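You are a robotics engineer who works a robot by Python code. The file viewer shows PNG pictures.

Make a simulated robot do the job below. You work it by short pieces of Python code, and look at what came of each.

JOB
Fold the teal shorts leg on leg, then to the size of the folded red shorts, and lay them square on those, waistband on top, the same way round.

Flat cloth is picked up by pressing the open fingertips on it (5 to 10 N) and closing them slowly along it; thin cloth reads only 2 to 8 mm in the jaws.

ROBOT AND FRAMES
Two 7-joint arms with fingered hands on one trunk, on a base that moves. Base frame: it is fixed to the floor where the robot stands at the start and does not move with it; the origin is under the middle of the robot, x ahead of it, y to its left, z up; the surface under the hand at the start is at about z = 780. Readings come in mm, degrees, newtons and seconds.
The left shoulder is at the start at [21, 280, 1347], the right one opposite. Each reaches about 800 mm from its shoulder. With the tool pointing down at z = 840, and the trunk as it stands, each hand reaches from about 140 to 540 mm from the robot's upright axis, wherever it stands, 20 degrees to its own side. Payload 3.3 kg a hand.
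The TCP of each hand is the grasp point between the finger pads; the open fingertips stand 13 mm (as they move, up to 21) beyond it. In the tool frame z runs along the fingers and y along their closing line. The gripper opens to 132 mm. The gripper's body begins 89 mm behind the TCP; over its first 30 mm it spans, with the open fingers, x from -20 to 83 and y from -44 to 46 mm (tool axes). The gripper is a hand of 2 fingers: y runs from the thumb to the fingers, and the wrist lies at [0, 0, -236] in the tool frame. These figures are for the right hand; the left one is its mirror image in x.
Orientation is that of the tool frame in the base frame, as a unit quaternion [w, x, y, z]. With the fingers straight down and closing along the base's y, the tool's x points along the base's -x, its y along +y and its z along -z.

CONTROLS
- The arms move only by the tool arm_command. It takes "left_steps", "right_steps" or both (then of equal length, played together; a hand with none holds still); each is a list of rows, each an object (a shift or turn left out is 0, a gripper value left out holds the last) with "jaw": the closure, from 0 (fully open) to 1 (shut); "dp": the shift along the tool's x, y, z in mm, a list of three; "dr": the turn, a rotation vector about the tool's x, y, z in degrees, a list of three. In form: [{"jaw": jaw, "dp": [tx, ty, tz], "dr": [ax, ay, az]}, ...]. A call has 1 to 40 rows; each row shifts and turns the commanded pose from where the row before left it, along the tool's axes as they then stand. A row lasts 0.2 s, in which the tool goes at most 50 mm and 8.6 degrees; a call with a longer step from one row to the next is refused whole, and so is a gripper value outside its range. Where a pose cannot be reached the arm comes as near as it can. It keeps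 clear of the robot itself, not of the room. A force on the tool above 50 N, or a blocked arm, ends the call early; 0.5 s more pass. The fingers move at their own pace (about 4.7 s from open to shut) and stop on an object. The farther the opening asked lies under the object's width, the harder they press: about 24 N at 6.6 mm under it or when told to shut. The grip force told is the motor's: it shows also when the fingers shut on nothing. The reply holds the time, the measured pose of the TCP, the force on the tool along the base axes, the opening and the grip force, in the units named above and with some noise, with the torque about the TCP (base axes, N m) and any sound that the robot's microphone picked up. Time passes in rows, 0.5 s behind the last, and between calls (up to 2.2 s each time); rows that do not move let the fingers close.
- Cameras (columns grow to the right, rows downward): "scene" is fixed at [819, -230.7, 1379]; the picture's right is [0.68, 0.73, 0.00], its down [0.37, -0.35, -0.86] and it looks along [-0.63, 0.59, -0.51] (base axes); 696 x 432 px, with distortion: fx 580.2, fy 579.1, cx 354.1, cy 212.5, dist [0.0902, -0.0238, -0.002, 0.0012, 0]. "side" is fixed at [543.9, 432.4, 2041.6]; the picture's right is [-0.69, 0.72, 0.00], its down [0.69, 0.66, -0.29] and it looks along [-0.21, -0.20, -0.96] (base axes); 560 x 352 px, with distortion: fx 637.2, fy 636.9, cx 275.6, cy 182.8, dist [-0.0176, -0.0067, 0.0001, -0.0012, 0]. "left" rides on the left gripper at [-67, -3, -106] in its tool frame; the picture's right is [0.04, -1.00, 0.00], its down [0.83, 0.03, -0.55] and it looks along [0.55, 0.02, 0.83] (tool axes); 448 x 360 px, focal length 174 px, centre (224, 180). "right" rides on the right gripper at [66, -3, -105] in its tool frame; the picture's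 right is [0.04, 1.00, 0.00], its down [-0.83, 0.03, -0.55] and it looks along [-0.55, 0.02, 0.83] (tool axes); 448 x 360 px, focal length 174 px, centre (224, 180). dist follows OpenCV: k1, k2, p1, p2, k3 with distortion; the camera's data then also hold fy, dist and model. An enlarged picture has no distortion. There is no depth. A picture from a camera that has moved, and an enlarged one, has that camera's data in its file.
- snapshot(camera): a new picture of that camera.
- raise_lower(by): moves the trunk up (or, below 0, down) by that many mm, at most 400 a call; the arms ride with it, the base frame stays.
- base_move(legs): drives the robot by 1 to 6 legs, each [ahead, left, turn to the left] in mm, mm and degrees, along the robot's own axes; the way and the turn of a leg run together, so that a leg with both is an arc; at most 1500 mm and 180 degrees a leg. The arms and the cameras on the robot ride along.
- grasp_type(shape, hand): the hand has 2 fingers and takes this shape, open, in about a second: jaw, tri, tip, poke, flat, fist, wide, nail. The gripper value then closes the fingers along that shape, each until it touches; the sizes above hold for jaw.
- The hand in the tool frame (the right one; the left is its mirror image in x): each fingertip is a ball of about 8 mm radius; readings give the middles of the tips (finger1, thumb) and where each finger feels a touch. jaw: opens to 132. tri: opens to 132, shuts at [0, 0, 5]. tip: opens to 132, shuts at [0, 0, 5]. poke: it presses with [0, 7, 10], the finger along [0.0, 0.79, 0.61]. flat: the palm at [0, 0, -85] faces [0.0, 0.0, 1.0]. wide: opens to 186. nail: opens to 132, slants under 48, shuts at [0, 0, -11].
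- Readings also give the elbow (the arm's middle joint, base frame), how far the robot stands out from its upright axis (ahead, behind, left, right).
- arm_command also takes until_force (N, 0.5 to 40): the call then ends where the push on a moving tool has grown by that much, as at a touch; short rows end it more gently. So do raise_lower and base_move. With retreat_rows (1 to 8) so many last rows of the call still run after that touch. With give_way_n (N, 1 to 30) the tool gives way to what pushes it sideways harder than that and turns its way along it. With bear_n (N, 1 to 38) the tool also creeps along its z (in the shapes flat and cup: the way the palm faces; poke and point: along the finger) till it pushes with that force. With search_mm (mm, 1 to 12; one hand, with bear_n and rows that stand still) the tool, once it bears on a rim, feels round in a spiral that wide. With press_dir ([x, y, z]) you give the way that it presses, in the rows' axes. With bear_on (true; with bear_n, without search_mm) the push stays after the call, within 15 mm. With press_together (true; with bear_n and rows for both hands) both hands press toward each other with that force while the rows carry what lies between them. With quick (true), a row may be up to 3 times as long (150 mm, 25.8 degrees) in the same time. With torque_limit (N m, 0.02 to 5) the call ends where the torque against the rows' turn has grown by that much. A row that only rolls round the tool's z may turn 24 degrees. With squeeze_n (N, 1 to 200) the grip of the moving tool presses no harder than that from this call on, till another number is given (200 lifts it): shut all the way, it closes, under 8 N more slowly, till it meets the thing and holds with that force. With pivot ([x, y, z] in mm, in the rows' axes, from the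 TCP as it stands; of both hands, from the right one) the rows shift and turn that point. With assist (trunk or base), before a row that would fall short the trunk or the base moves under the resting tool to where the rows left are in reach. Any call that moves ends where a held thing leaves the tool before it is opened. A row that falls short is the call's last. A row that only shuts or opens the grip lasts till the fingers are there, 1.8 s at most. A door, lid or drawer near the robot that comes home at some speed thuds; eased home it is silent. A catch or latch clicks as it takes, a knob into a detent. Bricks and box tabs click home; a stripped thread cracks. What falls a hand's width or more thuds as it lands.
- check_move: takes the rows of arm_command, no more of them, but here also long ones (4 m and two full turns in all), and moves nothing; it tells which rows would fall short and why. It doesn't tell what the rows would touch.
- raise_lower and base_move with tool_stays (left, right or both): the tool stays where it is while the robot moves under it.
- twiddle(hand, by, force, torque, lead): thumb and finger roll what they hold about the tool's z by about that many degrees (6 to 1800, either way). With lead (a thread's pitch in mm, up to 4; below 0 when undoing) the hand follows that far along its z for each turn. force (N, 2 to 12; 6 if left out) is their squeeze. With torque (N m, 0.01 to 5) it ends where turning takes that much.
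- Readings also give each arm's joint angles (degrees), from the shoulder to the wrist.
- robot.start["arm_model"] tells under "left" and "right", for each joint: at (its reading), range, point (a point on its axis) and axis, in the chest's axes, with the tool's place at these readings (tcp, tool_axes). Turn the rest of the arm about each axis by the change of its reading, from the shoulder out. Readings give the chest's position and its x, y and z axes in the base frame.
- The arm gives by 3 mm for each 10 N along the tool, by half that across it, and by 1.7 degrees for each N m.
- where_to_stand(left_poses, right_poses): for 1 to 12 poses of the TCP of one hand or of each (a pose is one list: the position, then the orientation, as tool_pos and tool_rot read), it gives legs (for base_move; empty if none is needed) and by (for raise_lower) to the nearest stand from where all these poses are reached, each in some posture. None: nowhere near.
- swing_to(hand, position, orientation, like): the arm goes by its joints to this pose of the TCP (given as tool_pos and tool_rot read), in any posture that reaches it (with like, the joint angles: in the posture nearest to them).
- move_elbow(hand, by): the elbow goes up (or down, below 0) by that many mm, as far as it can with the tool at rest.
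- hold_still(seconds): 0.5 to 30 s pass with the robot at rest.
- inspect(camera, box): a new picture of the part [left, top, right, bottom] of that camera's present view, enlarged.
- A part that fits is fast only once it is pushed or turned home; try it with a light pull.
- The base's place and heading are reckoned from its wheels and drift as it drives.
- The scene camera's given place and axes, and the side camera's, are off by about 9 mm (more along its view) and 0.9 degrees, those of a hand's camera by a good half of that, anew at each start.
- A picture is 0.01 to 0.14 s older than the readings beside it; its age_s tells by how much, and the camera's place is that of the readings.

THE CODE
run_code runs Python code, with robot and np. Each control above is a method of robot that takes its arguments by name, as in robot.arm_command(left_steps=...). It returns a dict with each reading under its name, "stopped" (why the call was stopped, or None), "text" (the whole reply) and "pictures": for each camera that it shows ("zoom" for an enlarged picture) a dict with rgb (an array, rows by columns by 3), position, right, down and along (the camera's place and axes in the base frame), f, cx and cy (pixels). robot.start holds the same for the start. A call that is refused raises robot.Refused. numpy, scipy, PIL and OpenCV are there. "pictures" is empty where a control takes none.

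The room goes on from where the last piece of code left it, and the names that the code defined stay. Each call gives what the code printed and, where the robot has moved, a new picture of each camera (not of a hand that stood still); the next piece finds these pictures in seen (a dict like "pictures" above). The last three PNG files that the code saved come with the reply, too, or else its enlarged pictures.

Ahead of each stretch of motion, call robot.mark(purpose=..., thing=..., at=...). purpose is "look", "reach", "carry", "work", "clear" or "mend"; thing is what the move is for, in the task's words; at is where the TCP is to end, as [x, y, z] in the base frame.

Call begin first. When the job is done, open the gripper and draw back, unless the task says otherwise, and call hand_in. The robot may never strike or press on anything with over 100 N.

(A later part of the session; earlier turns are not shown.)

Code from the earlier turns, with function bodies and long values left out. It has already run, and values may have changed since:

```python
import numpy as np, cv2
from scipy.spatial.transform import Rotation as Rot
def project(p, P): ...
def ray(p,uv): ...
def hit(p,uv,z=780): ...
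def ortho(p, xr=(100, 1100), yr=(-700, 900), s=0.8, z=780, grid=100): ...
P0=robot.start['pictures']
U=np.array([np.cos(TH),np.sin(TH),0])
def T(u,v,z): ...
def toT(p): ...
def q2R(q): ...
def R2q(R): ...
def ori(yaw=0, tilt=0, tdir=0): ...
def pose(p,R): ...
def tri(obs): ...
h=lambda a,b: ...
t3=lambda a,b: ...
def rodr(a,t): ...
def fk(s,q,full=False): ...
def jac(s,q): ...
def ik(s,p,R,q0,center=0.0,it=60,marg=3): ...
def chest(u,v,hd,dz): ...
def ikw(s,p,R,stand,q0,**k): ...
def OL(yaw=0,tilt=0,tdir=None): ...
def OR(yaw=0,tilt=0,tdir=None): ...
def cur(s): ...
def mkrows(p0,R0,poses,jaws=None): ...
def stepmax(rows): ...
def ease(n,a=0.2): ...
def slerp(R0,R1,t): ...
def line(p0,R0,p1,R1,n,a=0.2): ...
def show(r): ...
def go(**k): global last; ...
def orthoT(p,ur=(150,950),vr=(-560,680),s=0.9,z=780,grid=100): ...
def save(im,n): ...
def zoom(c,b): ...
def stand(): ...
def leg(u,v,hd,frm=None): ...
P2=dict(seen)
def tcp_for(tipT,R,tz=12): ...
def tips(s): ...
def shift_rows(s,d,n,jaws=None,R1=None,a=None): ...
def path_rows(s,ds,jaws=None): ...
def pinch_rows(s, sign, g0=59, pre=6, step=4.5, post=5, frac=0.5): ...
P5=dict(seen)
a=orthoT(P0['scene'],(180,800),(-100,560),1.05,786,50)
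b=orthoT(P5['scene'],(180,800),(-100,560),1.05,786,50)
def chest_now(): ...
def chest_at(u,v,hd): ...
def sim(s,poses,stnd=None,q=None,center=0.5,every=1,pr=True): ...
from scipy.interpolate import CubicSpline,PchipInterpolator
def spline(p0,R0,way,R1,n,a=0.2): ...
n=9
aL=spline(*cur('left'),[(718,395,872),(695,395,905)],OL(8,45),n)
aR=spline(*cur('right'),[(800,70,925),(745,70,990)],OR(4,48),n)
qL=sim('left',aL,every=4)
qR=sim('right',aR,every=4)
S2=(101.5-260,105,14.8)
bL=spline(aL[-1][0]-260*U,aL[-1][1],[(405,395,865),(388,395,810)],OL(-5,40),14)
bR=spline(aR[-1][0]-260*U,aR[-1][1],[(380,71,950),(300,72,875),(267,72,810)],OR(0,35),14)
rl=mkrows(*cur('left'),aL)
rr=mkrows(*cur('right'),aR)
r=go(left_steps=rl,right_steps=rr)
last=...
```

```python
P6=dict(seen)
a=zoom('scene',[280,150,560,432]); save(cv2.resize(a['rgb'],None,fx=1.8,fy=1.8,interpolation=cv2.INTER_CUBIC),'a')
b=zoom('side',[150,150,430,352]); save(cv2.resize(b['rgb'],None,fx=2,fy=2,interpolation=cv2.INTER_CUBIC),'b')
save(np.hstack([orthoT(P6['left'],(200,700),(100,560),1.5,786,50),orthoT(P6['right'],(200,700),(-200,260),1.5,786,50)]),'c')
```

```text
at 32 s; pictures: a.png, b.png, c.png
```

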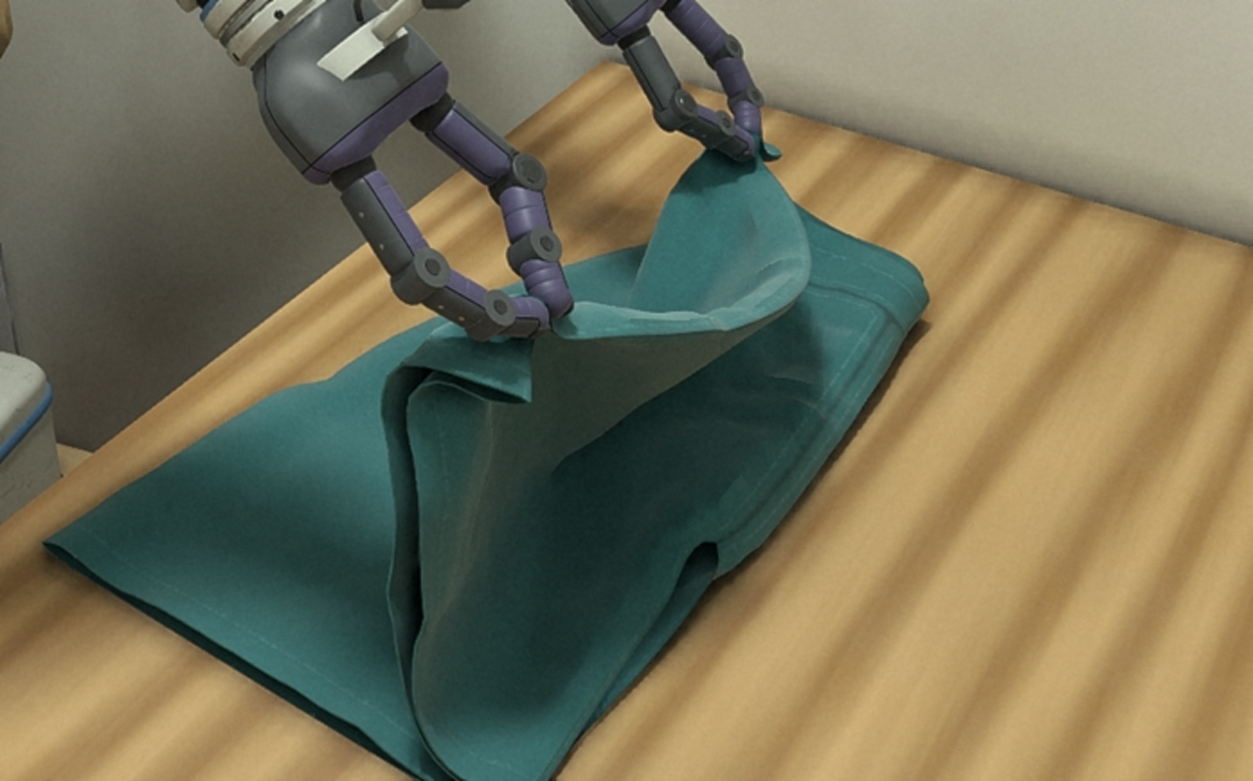

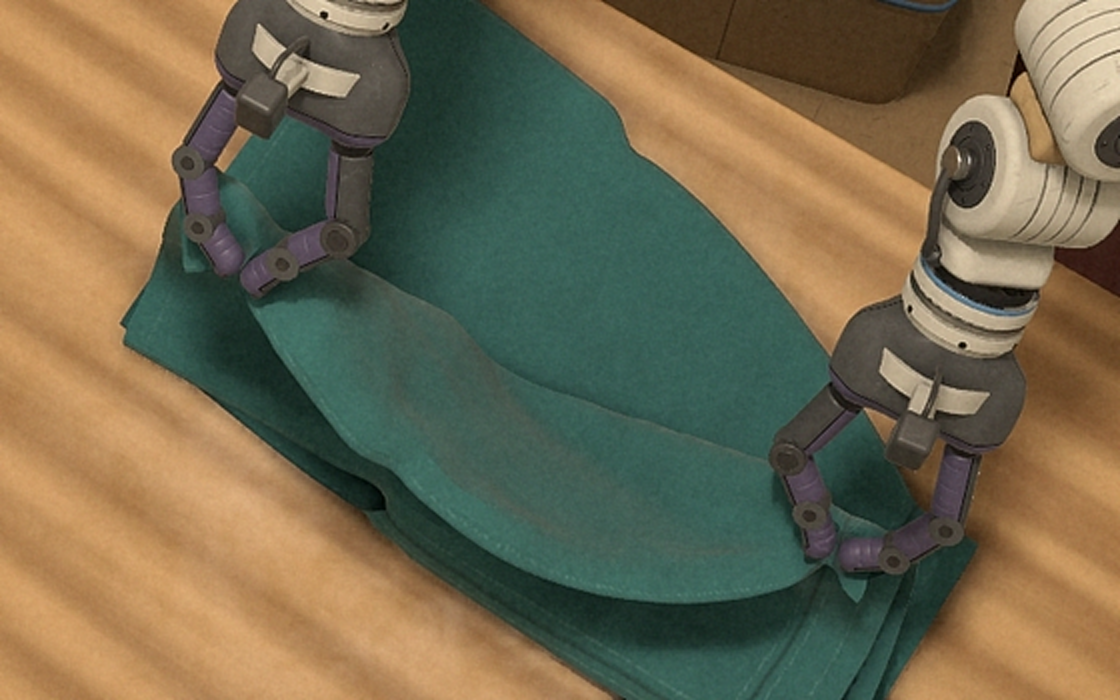

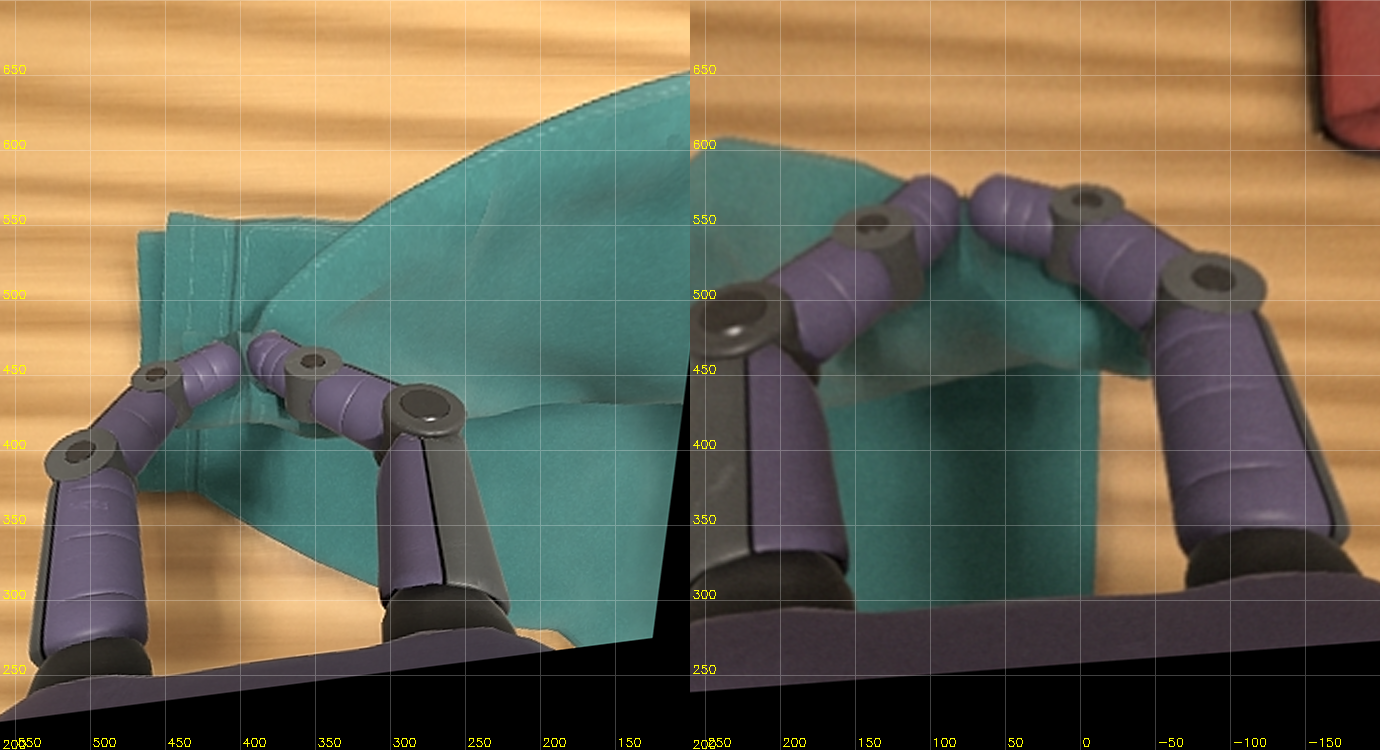

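```python
k=lambda x,y:(x/1.8,y/1.8)
c_=tri([(a,k(530,402)),(b,h(186,272))]);p_=tri([(a,k(552,325)),(b,h(243,275))]);print('hem corner',toT(c_[0]),c_[1],'pinch',toT(p_[0]),p_[1],np.linalg.norm(c_[0]-p_[0]))
print('true pinch',tips('right').mean(0),tips('left').mean(0))
pl=tri([(a,k(757,150)),(b,h(835,557))]);print('left pinch',toT(pl[0]),pl[1])
n_=tri([(a,k(735,325)),(b,h(392,466))]);print('notch',toT(n_[0]),n_[1])
for nm,uv in [('near waist corner',(975,545)),('hem inner bottom',(125,342)),('hem inner top',(122,323)),('crotch',(372,510))]:
    print(nm,toT(hit(b,h(*uv),786)).round())
print('left cam: waist corner',toT(hit(P6['left'],(165,236),786)).round(),'right cam hem',toT(hit(P6['right'],(262,300),786)).round())
for tl,tr in [(60,55),(70,65),(75,75)]:
    print(tl,tr)
    bL=spline(*cur('left'),[(410,410,868),(388,420,822)],OL(-5,tl),14)
    bR=spline(*cur('right'),[(385,58,955),(305,50,885),(272,48,825)],OR(0,tr),14)
    sim('left',bL,every=20);sim('right',bR,every=4)
    print(robot.check_move(left_steps=mkrows(*cur('left'),bL),right_steps=mkrows(*cur('right'),bR))['text'])
```

```text
hem corner [496.47917887  47.43790621 971.2       ] [7.8 7.8] pinch [486.03658226  76.63400486 987.8       ] [6.2 6.2] 35.17129511405569
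true pinch [487.2   73.55 988.5 ] [437.05 392.65 903.1 ]
left pinch [434.286768   395.45151806 904.2       ] [8. 8.]
notch [520.43027775 184.01134749 938.8       ] [6.5 6.5]
near waist corner [376. 470. 786.]
hem inner bottom [536.  -1. 786.]
hem inner top [528.  -9. 786.]
crotch [541. 172. 786.]
left cam: waist corner [372. 471. 786.] right cam hem [339. -13. 786.]
60 55
  left 0 [434. 396. 903.] [ 114.   14. -111.   78.  -53.  -16. -123.] err 0 0 elb [  69.  497. 1155.] wr [ 267.  375. 1069.]
  left 13 [388. 420. 822.] [  97.   38. -117.  102.  -12.  -38. -157.] err 0 0 elb [  11.  600. 1067.] wr [184. 438. 940.]
  right 0 [477.  69. 988.] [ 127.   13. -109.   86.  -74.  -16.  -99.] err 0 0 elb [ 203. -138. 1214.] wr [ 301.   58. 1145.]
  right 4 [396.  59. 961.] [ 134.   10. -114.  113.  -79.  -17.  -69.] err 0 0 elb [ 184. -128. 1242.] wr [ 214.   52. 1111.]
  right 8 [321.  51. 905.] [ 137.   -7. -122.  132.  -80.  -19.  -32.] err 0 0 elb [ 152.  -48. 1248.] wr [ 133.   47. 1048.]
  right 12 [275.  48. 832.] [ 129.  -20. -128.  136.  -80.  -24.  -13.] err 8 5 elb [ 144.   14. 1204.] wr [101.  43. 987.]
  right 13 [272.  48. 825.] [ 128.  -20. -129.  135.  -80.  -24.  -13.] err 10 6 elb [ 146.   15. 1199.] wr [101.  43. 983.]
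right hand would fall short: row 11, 12, 13, 14 (row 11: the arm would meet the robot's body; short by 20.0 mm and 1.0 degrees; the last pose is in reach with the trunk moved by 100.0 mm; with assist the robot looks for a place from which the rows are in reach)
left fingertips at the last pose, as now bent (base frame): [[298.0, 496.0, 821.0], [301.0, 479.0, 821.0]]
right fingertips at the last pose, as now bent (base frame): [[261.0, 97.0, 823.0], [259.0, 113.0, 823.0]]
70 65
  left 0 [434. 396. 903.] [ 114.   14. -111.   78.  -53.  -16. -123.] err 0 0 elb [  69.  498. 1155.] wr [ 267.  375. 1068.]
  left 13 [388. 420. 822.] [  97.   36. -133.  103.   19.  -43. -169.] err 0 0 elb [  17.  595. 1061.] wr [167. 439. 903.]
  right 0 [477.  69. 988.] [ 127.   13. -109.   87.  -74.  -16.  -98.] err 0 0 elb [ 203. -138. 1214.] wr [ 300.   58. 1144.]
  right 4 [396.  59. 961.] [ 135.    8. -116.  115.  -79.  -21.  -64.] err 0 0 elb [ 181. -119. 1244.] wr [ 206.   51. 1100.]
  right 8 [321.  51. 905.] [ 139.  -18. -128.  134.  -80.  -23.  -19.] err 0 0 elb [ 122.   -0. 1244.] wr [ 118.   47. 1025.]
  right 12 [275.  48. 832.] [ 130.  -18. -130.  136.  -80.  -28.  -14.] err 23 13 elb [ 148.    6. 1207.] wr [110.  35. 989.]
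  right 13 [272.  48. 825.] [ 129.  -18. -131.  136.  -80.  -28.  -14.] err 25 14 elb [ 151.    7. 1202.] wr [110.  34. 984.]
right hand would fall short: row 9, 10, 11, 12, 13, 14 (row 9: the arm would meet the robot's body; short by 10.0 mm and 1.0 degrees; the last pose is in reach with the trunk moved by 100.0 mm; with assist the robot looks for a place from which the rows are in reach)
left fingertips at the last pose, as now bent (base frame): [[298.0, 496.0, 822.0], [301.0, 479.0, 821.0]]
right fingertips at the last pose, as now bent (base frame): [[262.0, 97.0, 823.0], [259.0, 113.0, 823.0]]
75 75
  left 0 [434. 396. 903.] [ 114.   14. -111.   78.  -53.  -17. -123.] err 0 0 elb [  68.  498. 1155.] wr [ 266.  375. 1068.]
  left 13 [388. 420. 822.] [  99.   32. -140.  101.   26.  -46. -166.] err 5 3 elb [  29.  583. 1067.] wr [167. 436. 895.]
  right 0 [477.  69. 988.] [ 127.   14. -109.   87.  -74.  -16.  -98.] err 0 0 elb [ 204. -138. 1214.] wr [ 299.   58. 1143.]
  right 4 [396.  59. 961.] [ 135.    6. -119.  117.  -80.  -24.  -59.] err 0 0 elb [ 177. -107. 1245.] wr [ 198.   51. 1089.]
  right 8 [321.  51. 905.] [ 139.  -20. -130.  135.  -81.  -25.  -16.] err 8 4 elb [ 120.    5. 1241.] wr [ 119.   42. 1021.]
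  right 12 [275.  48. 832.] [ 130.  -20. -133.  135.  -81.  -30.  -13.] err 36 20 elb [ 146.   11. 1205.] wr [115.  32. 985.]
  right 13 [272.  48. 825.] [ 128.  -20. -133.  135.  -81.  -31.  -13.] err 38 21 elb [ 149.   12. 1199.] wr [115.  32. 981.]
right hand would fall short: row 8, 9, 10, 11, 12, 13, 14 (row 8: the arm would meet the robot's body; short by 10.0 mm and 1.0 degrees; the last pose is in reach with the trunk moved by 100.0 mm; with assist the robot looks for a place from which the rows are in reach)
left fingertips at the last pose, as now bent (base frame): [[298.0, 496.0, 822.0], [301.0, 479.0, 821.0]]
right fingertips at the last pose, as now bent (base frame): [[262.0, 97.0, 824.0], [259.0, 113.0, 824.0]]
at 32 s; pictures: scene, side
```

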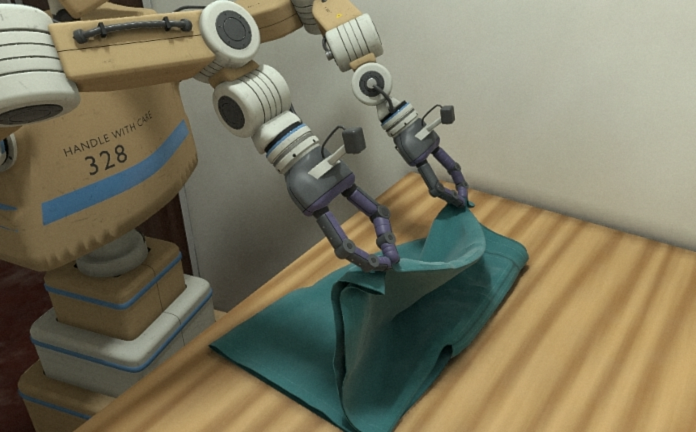

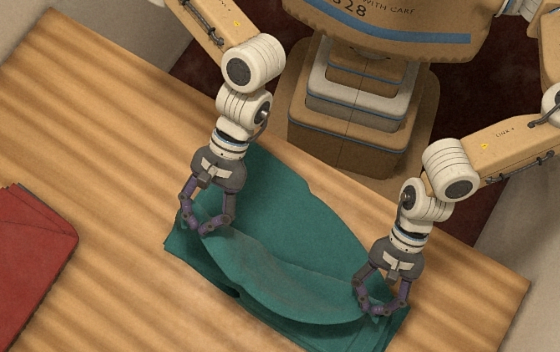

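```python
u,v,hd=stand()
last=robot.base_move(legs=[leg(u-115,v-25,hd)],tool_stays='left'); show(last)
for tl,tr in [(65,65),(75,75)]:
    print(tl,tr)
    bL=spline(*cur('left'),[(420,410,872),(408,420,835)],OL(0,tl),14)
    bR=spline(*cur('right'),[(330,38,925),(297,33,850)],OR(0,tr),14)
    sim('left',bL,every=20);sim('right',bR,every=7)
    print(robot.check_move(left_steps=mkrows(*cur('left'),bL),right_steps=mkrows(*cur('right'),bR))['text'])
```

```text
stopped None t 34.3
left T [439.4 394.5 904.2] F [0.3, -0.3, -0.6] gap 12.6 gf 23.8 q [108.2, -3.2, -118.2, 34.2, -46.9, 4.5, -138.6] elbowT [  21.  400. 1122.]
right T [409.5  52.6 989.3] F [-0.1, -0.1, -0.6] gap 6.9 gf 10.9 q [127.3, 13.9, -109.3, 85.1, -73.8, -15.1, -100.2] elbowT [ 125. -154. 1216.]
stand [-234.2   89.7] 14.3 chest z 1066.8 out [740.0, 290.0, 340.0, 390.0]
65 65
  left 0 [438. 395. 903.] [ 107.   -2. -118.   35.  -46.    4. -139.] err 0 0 elb [  24.  402. 1119.] wr [ 272.  374. 1069.]
  left 13 [408. 420. 835.] [  97.   24. -121.   76.   -7.  -30. -151.] err 0 0 elb [ -17.  527. 1066.] wr [194. 420. 935.]
  right 0 [405.  52. 987.] [ 127.   13. -109.   86.  -74.  -16.  -99.] err 0 0 elb [ 129. -154. 1212.] wr [ 228.   41. 1143.]
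  right 7 [327.  38. 921.] [ 130.    3. -124.  117.  -79.  -30.  -54.] err 0 0 elb [ 113. -106. 1222.] wr [ 127.   33. 1047.]
  right 13 [297.  33. 850.] [ 123.  -18. -141.  120.  -81.  -37.  -23.] err 4 2 elb [  92.  -13. 1178.] wr [ 91.  29. 959.]
right hand would fall short: row 12, 13, 14 (row 12: the arm would meet the robot's body; short by 4.0 mm and 0.0 degrees; another posture of the arm reaches the last pose; with assist the robot looks for a place from which the rows are in reach)
left fingertips at the last pose, as now bent (base frame): [[315.0, 500.0, 835.0], [319.0, 483.0, 835.0]]
right fingertips at the last pose, as now bent (base frame): [[288.0, 88.0, 849.0], [286.0, 104.0, 848.0]]
75 75
  left 0 [438. 395. 903.] [ 108.   -2. -118.   36.  -45.    3. -139.] err 0 0 elb [  24.  405. 1119.] wr [ 271.  374. 1068.]
  left 13 [408. 420. 835.] [  94.   23. -129.   76.   13.  -37. -157.] err 0 0 elb [ -17.  526. 1045.] wr [180. 420. 896.]
  right 0 [405.  52. 987.] [ 127.   13. -110.   86.  -74.  -16.  -99.] err 0 0 elb [ 129. -154. 1212.] wr [ 228.   41. 1142.]
  right 7 [327.  38. 921.] [ 131.   -5. -131.  119.  -81.  -34.  -42.] err 0 0 elb [ 102.  -73. 1222.] wr [ 115.   32. 1026.]
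  right 13 [297.  33. 850.] [ 124.  -20. -142.  118.  -81.  -35.  -22.] err 15 10 elb [  85.   -4. 1179.] wr [ 92.  37. 960.]
right hand would fall short: row 10, 11, 12, 13, 14 (row 10: the arm would meet the robot's body; short by 7.0 mm and 1.0 degrees; another posture of the arm reaches the last pose; with assist the robot looks for a place from which the rows are in reach)
left fingertips at the last pose, as now bent (base frame): [[315.0, 500.0, 835.0], [319.0, 483.0, 835.0]]
right fingertips at the last pose, as now bent (base frame): [[289.0, 88.0, 849.0], [286.0, 104.0, 849.0]]
at 35 s; pictures: scene, right, left, side
```

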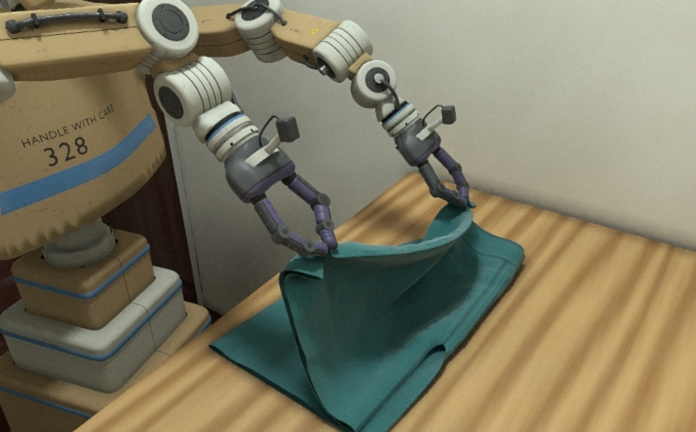

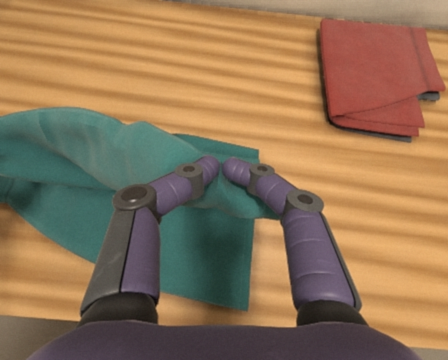

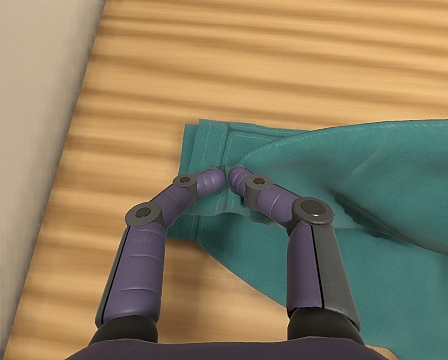

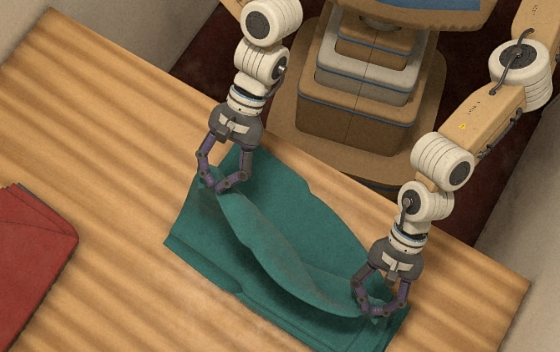

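```python
bL=spline(*cur('left'),[(422,409,872),(410,419,835)],OL(0,70),14)
rl=mkrows(*cur('left'),bL)
for yaw,tr in [(8,70),(12,70),(16,70),(12,62),(16,62)]:
    bR=spline(*cur('right'),[(335,39,925),(300,34,848)],OR(yaw,tr),14)
    rr=mkrows(*cur('right'),bR)
    t=robot.check_move(left_steps=rl,right_steps=rr)['text'];print(yaw,tr,t.split('\n')[0])
    if 'short' not in t: break
sim('right',bR,every=7)
if 'short' not in t:
    r=go(left_steps=rl,right_steps=rr)
    a=zoom('scene',[190,160,560,432]); save(cv2.resize(a['rgb'],None,fx=1.8,fy=1.8,interpolation=cv2.INTER_CUBIC),'a')
    b=zoom('side',[150,120,430,352]); save(orthoT(b,(200,620),(-80,540),2,790,50),'b')
```

```text
8 70 right hand would fall short: row 12, 13, 14 (row 12: the arm would meet the robot's body; short by 13.0 mm and 2.0 degrees; another posture of the arm reaches the last pose; with assist the robot looks for a place from which the rows are in reach)
12 70 right hand would fall short: row 13, 14 (row 13: joint 3, 5 at its end (1 is at the shoulder); short by 13.0 mm and 2.0 degrees; another posture of the arm reaches the last pose; with assist the robot looks for a place from which the rows are in reach)
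16 70 right hand would fall short: row 13, 14 (row 13: joint 3, 5 at its end (1 is at the shoulder); short by 12.0 mm and 2.0 degrees; another posture of the arm reaches the last pose; with assist the robot looks for a place from which the rows are in reach)
12 62 every row is in reach
  right 0 [405.  52. 986.] [ 127.   14. -109.   86.  -74.  -16. -100.] err 0 0 elb [ 129. -155. 1212.] wr [ 229.   40. 1143.]
  right 7 [331.  38. 919.] [ 124.   15. -115.  119.  -80.  -37.  -69.] err 0 0 elb [ 138. -160. 1196.] wr [ 137.    9. 1050.]
  right 13 [300.  34. 848.] [ 120.   -5. -138.  126.  -81.  -52.  -35.] err 0 0 elb [ 126.  -66. 1172.] wr [ 96.  -9. 959.]
stopped None t 37.8
left T [407.2 418.2 834.7] F [0.4, -2.9, 0.3] gap 12.3 gf 24.1 q [98.3, 22.4, -128.9, 78.0, 2.7, -34.9, -150.2] elbowT [ -17.  526. 1067.]
right T [300.6  35.7 848.4] F [-0.2, 2.5, 0.0] gap 6.0 gf 23.9 q [122.4, -7.0, -141.1, 127.4, -78.1, -52.7, -33.5] elbowT [ 116.  -56. 1181.]
stand [-234.    89.7] 14.3 chest z 1066.3 out [710.0, 290.0, 450.0, 340.0]
at 38 s; pictures: scene, right, left, side, a.png, b.png
```

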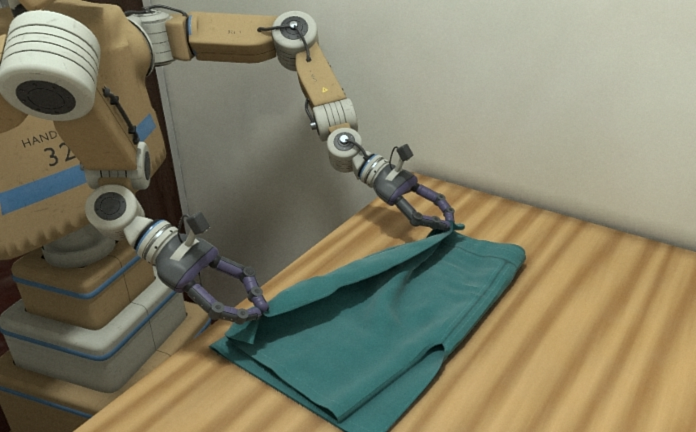

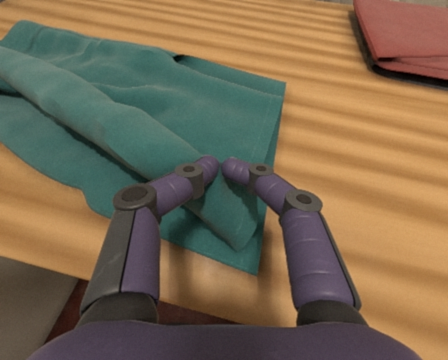

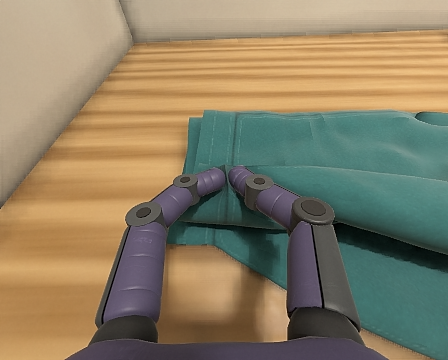

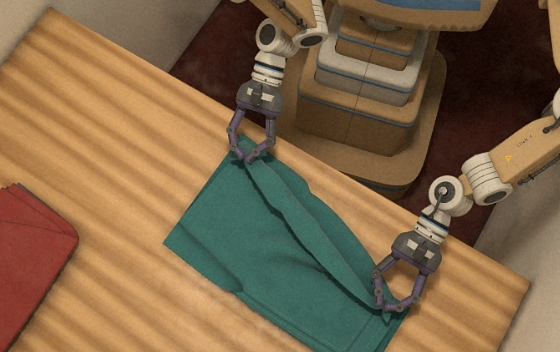

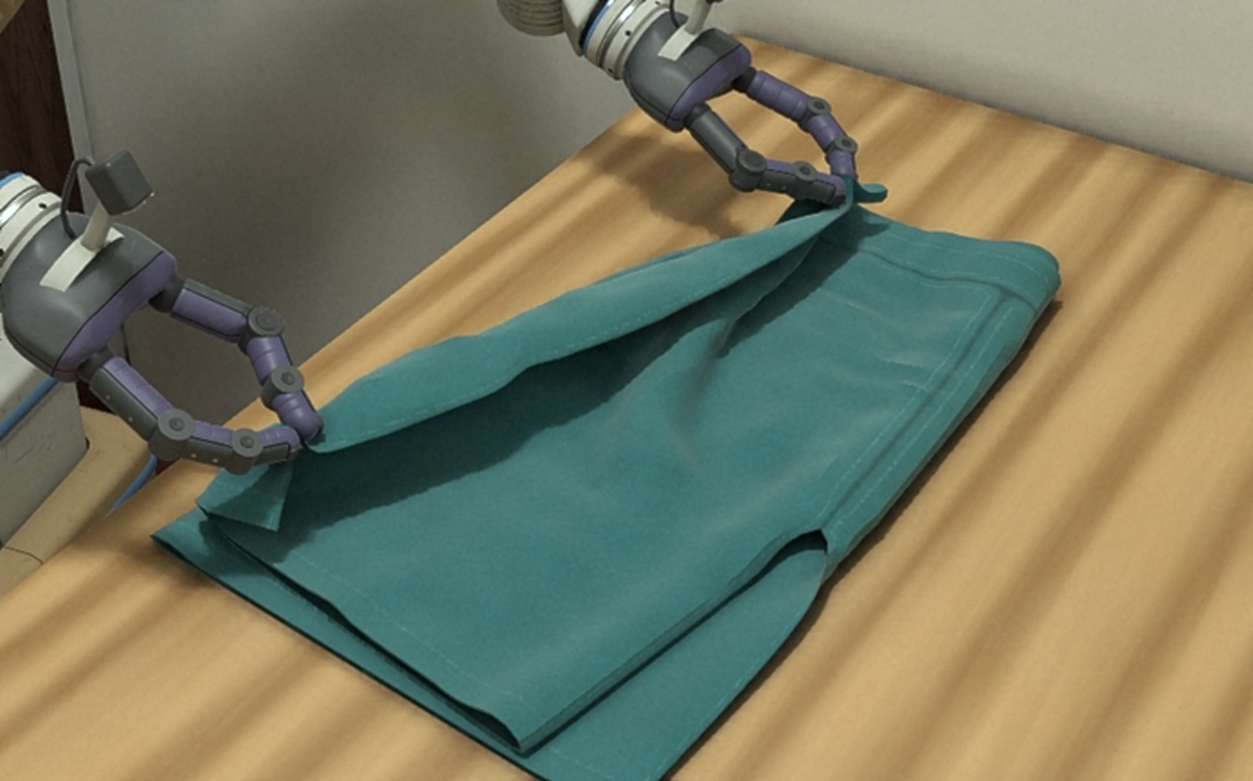

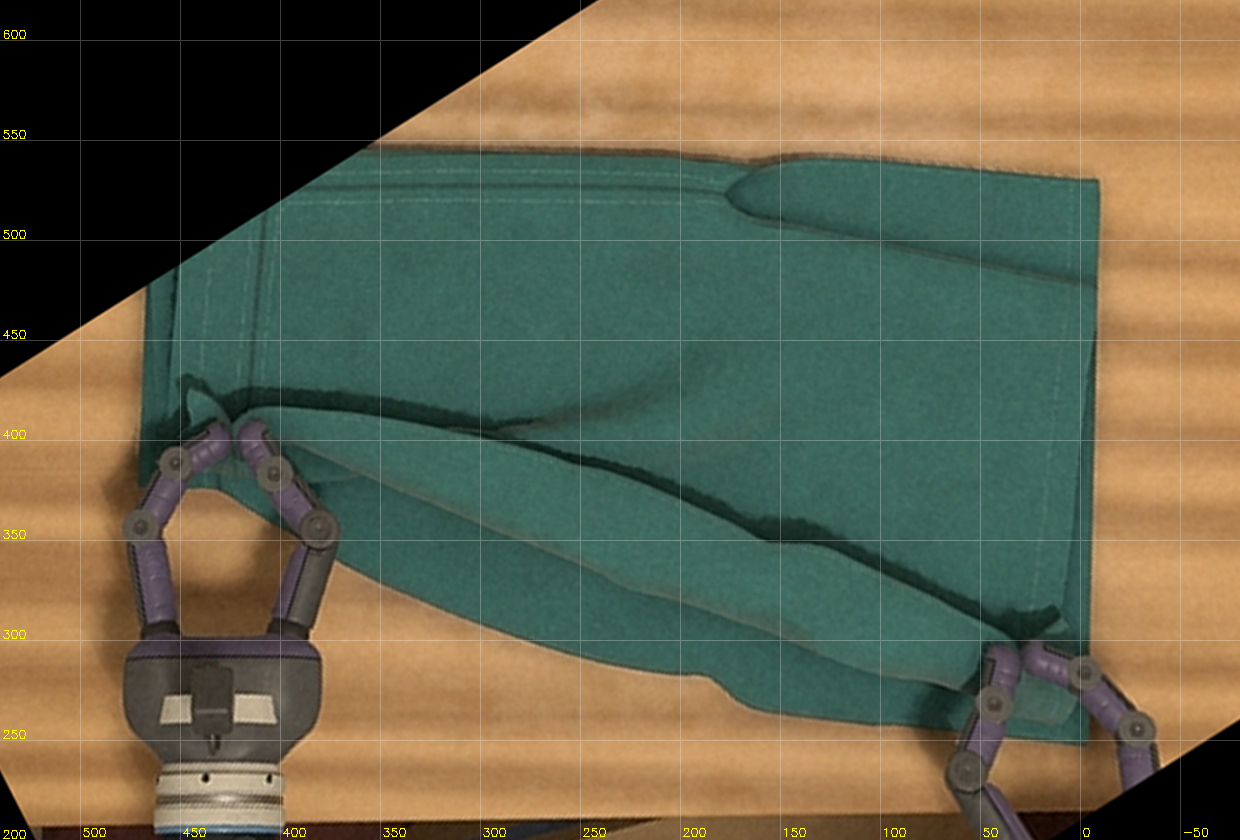

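```python
robot.mark(purpose='mend',thing='far leg of the teal shorts (roll the fold back to the seam)',at=[float(a) for a in T(428,44,985)])
bL=spline(*cur('left'),[(442,419,880),(490,419,903)],OL(0,70),11)
bR=spline(*cur('right'),[(352,41,932),(428,44,985)],OR(12,62),11)
rl=mkrows(*cur('left'),bL);rr=mkrows(*cur('right'),bR)
t=robot.check_move(left_steps=rl,right_steps=rr)['text'];print(t)
print([round(np.linalg.norm(a[0]-b[0])) for a,b in zip(bL,bR)])
if 'short' not in t:
    r=go(left_steps=rl,right_steps=rr)
    a=zoom('scene',[190,160,560,432]); save(cv2.resize(a['rgb'],None,fx=1.8,fy=1.8,interpolation=cv2.INTER_CUBIC),'a')
    b=zoom('side',[150,120,430,352]); save(orthoT(b,(200,620),(-80,540),2,790,50),'b')
```

```text
every row is in reach
left fingertips at the last pose, as now bent (base frame): [[398.0, 516.0, 904.0], [402.0, 499.0, 903.0]]
right fingertips at the last pose, as now bent (base frame): [[414.0, 124.0, 984.0], [409.0, 139.0, 983.0]]
[397, 396, 395, 394, 393, 392, 391, 390, 389, 389, 389]
stopped None t 40.5
left T [491.2 419.5 903.5] F [0.4, -0.9, 0.0] gap 11.1 gf 23.6 q [99.0, 9.3, -122.9, 46.8, -8.5, -14.2, -147.1] elbowT [  13.  465. 1074.]
right T [427.5  42.4 984.7] F [-0.2, 0.6, -0.6] gap 5.7 gf 10.8 q [131.8, 20.2, -125.2, 101.8, -53.1, -31.8, -100.0] elbowT [ 120. -192. 1224.]
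stand [-234.    89.7] 14.3 chest z 1066.5 out [800.0, 290.0, 380.0, 430.0]
at 41 s; pictures: scene, right, left, side, a.png, b.png
```

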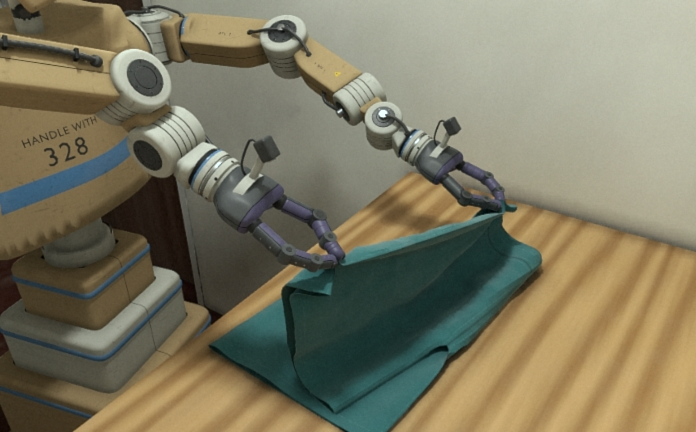

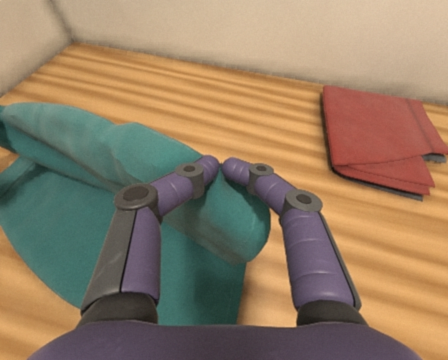

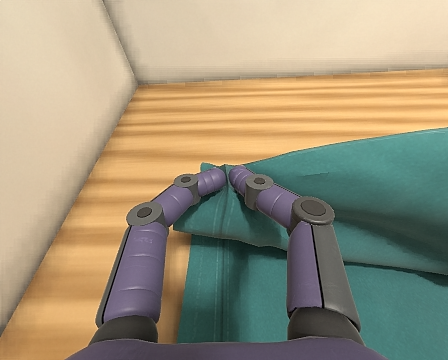

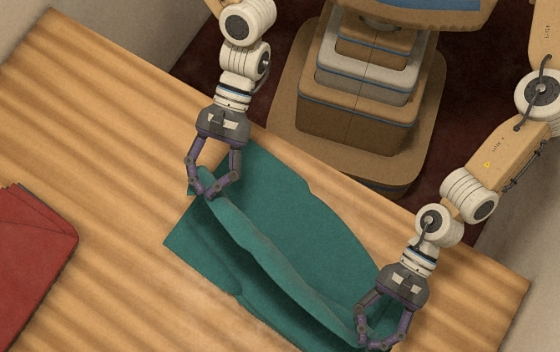

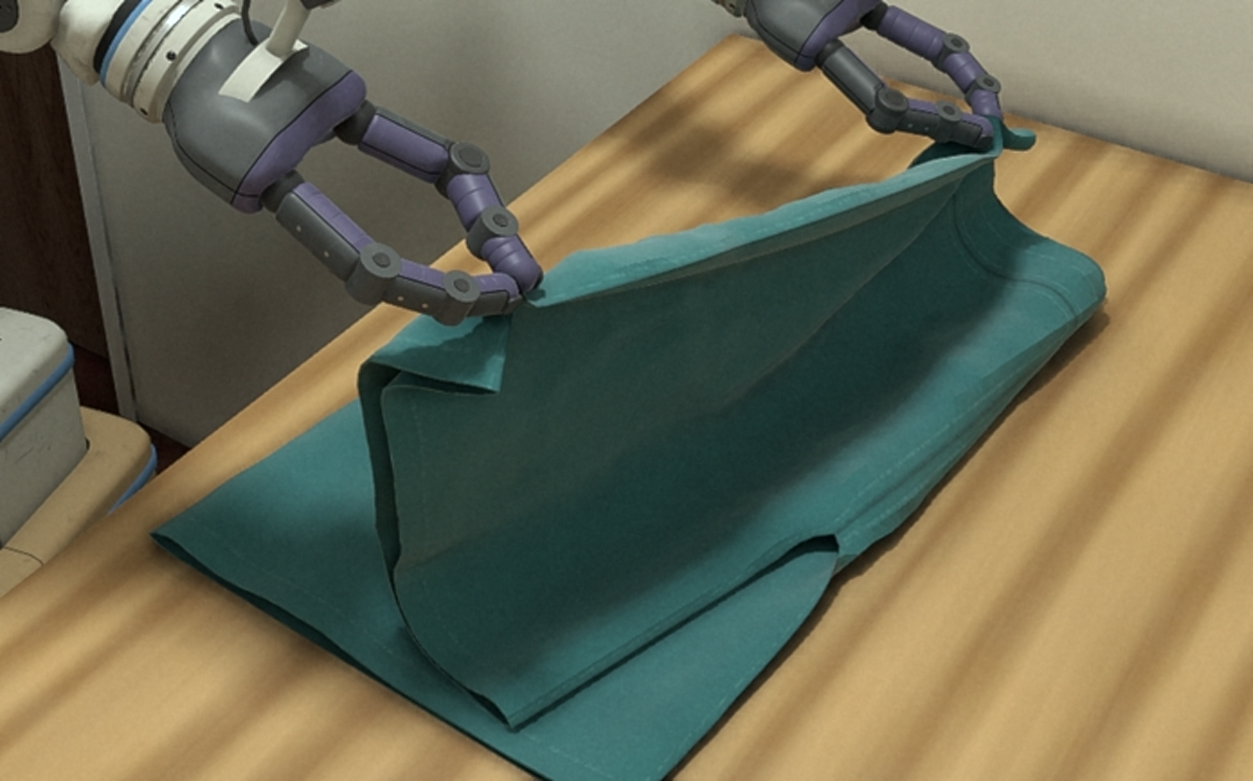

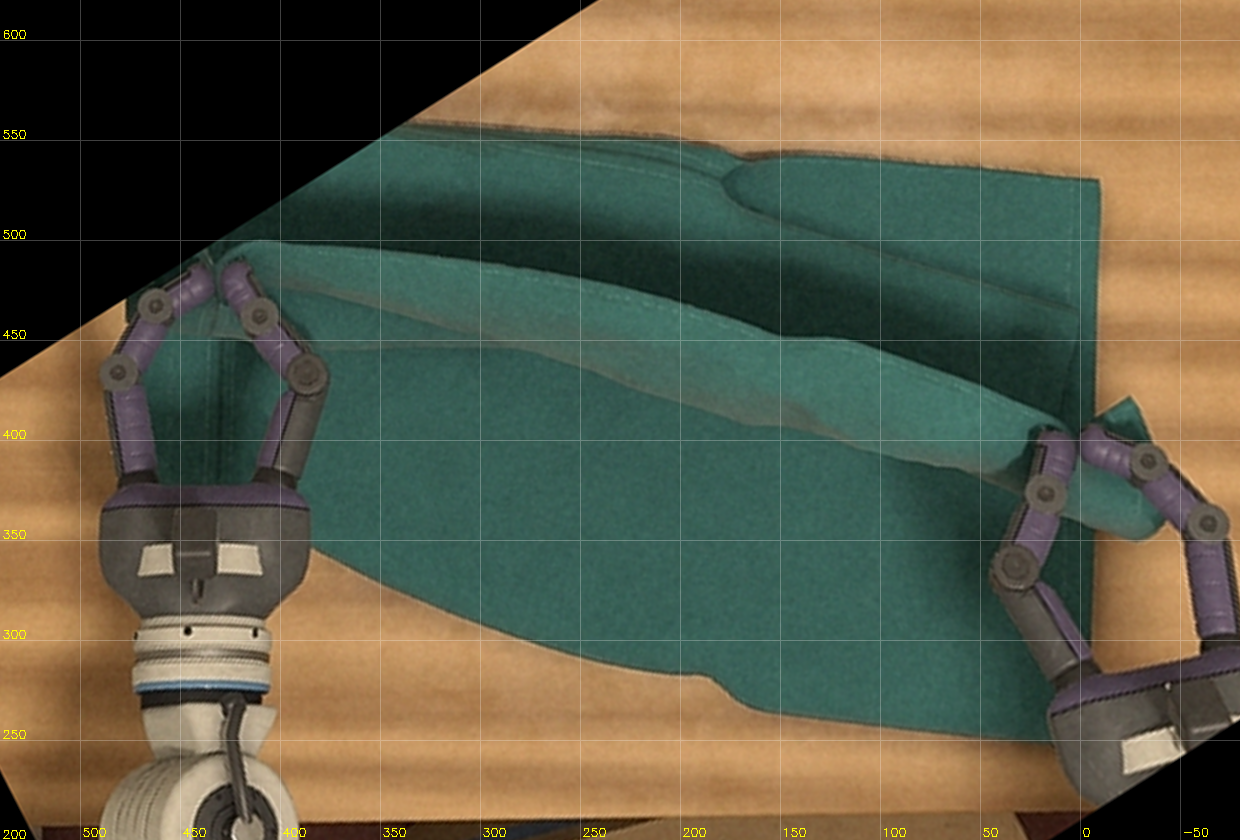

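```python
bL=spline(*cur('left'),[(497,417,907),(502,415,912)],OL(0,70),10)
for tr in (66,72,78):
    bR=spline(*cur('right'),[(490,48,1028),(568,52,1040)],OR(10,tr),10)
    rl=mkrows(*cur('left'),bL);rr=mkrows(*cur('right'),bR)
    t=robot.check_move(left_steps=rl,right_steps=rr)['text'];print(t)
    if 'short' not in t: break
print([round(np.linalg.norm(a[0]-b[0])) for a,b in zip(bL,bR)])
def views(z=790):
    global za,zb
    za=zoom('scene',[190,160,560,432]); save(cv2.resize(za['rgb'],None,fx=1.8,fy=1.8,interpolation=cv2.INTER_CUBIC),'a')
    zb=zoom('side',[150,120,430,352]); save(orthoT(zb,(200,620),(-80,540),2,z,50),'b')
if 'short' not in t:
    r=go(left_steps=rl,right_steps=rr); views()
```

```text
every row is in reach
left fingertips at the last pose, as now bent (base frame): [[409.0, 514.0, 912.0], [414.0, 496.0, 912.0]]
right fingertips at the last pose, as now bent (base frame): [[550.0, 161.0, 1040.0], [545.0, 178.0, 1039.0]]
[390, 389, 389, 389, 388, 388, 388, 389, 390, 391]
stopped None t 44.1
left T [502.2 414.9 912.2] F [0.6, -0.3, -0.1] gap 11.1 gf 23.6 q [98.2, 6.0, -122.4, 40.2, -9.2, -10.8, -146.9] elbowT [  18.  449. 1071.]
right T [ 567.5   52.6 1040.9] F [-0.5, 0.5, -0.8] gap 3.9 gf 10.7 q [121.0, 10.1, -125.5, 52.9, -37.9, -12.7, -127.1] elbowT [ 141. -135. 1182.]
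stand [-234.    89.7] 14.3 chest z 1067.4 out [800.0, 290.0, 360.0, 380.0]
at 45 s; pictures: scene, right, left, side, a.png, b.png
```

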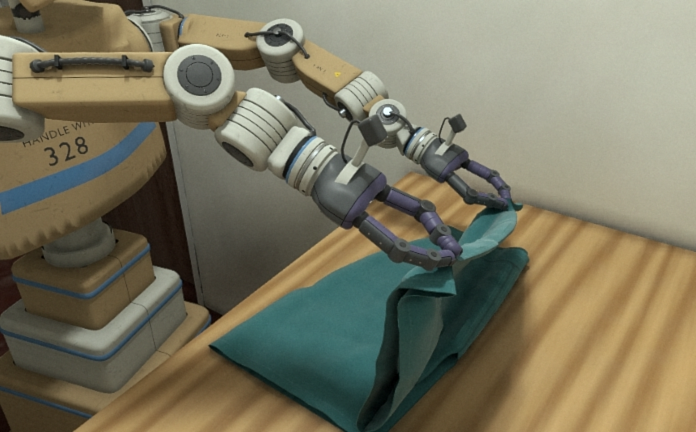

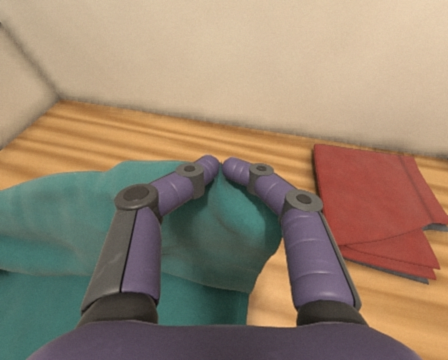

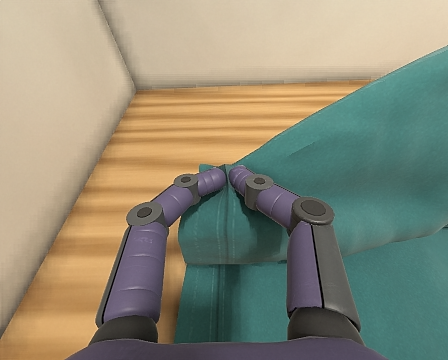

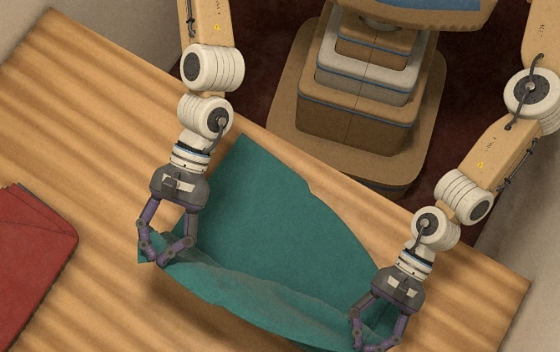

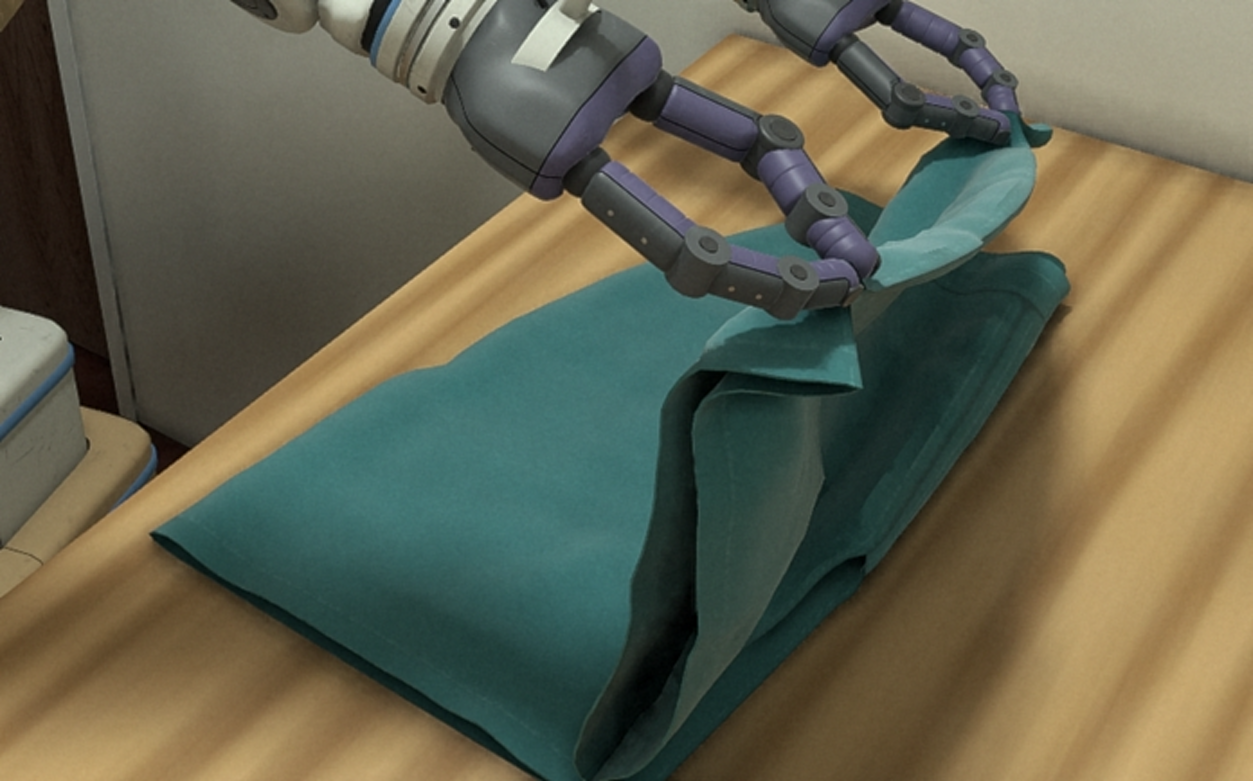

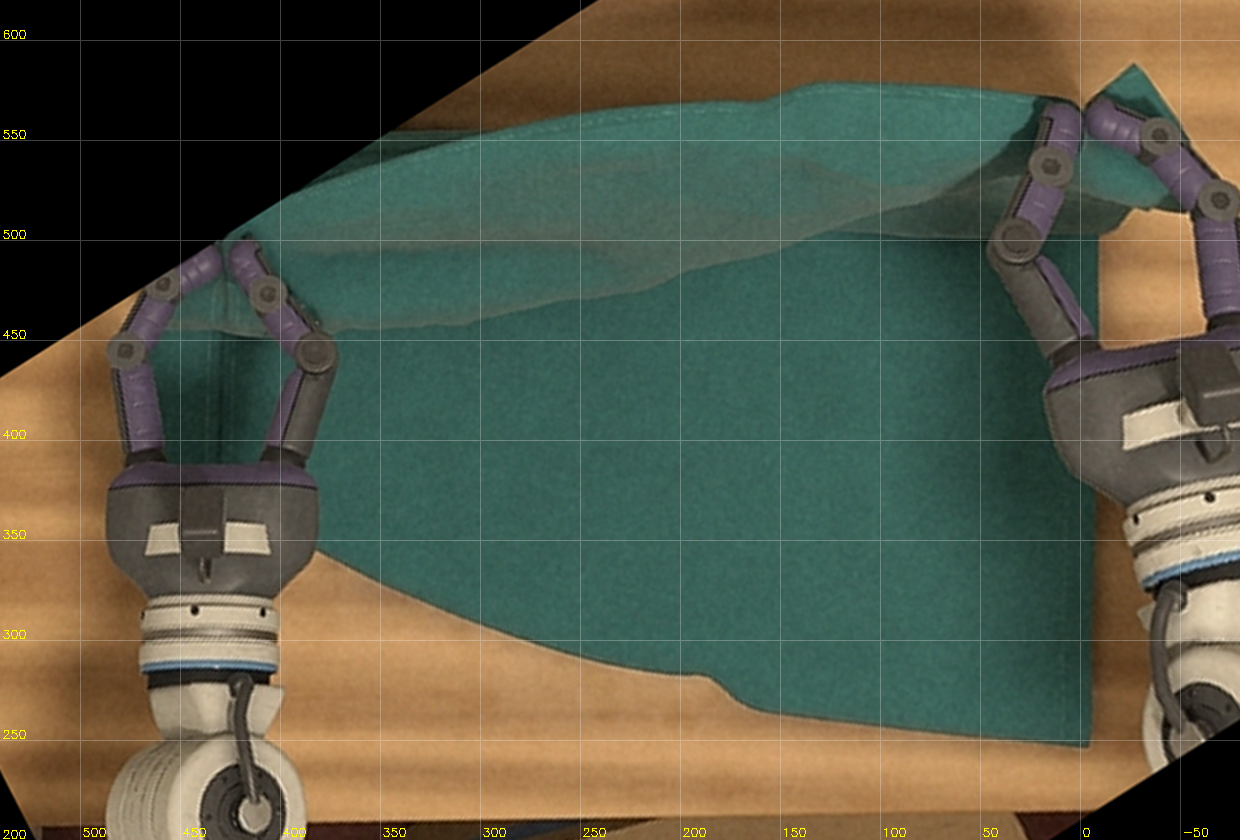

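```python
for uv in [(525,750),(513,727),(592,780),(150,537),(540,780),(668,780)]:
    print(uv,toT(hit(za,k(*uv),795)).round(),toT(hit(za,k(*uv),786)).round())
c=zoom('scene',[320,350,450,432]); save(cv2.resize(c['rgb'],None,fx=1.5,fy=1.5,interpolation=cv2.INTER_CUBIC),'a')
d=zoom('side',[120,210,230,320]); save(cv2.resize(d['rgb'],None,fx=1.5,fy=1.5,interpolation=cv2.INTER_CUBIC),'b')
```

```text
(525, 750) [460.  -4. 795.] [455.   2. 786.]
(513, 727) [448.   3. 795.] [444.   9. 786.]
(592, 780) [492.  -0. 795.] [488.   6. 786.]
(150, 537) [233.  -7. 795.] [225.  -1. 786.]
(540, 780) [474. -13. 795.] [470.  -7. 786.]
(668, 780) [518.  18. 795.] [514.  25. 786.]
at 45 s; pictures: a.png, b.png
```

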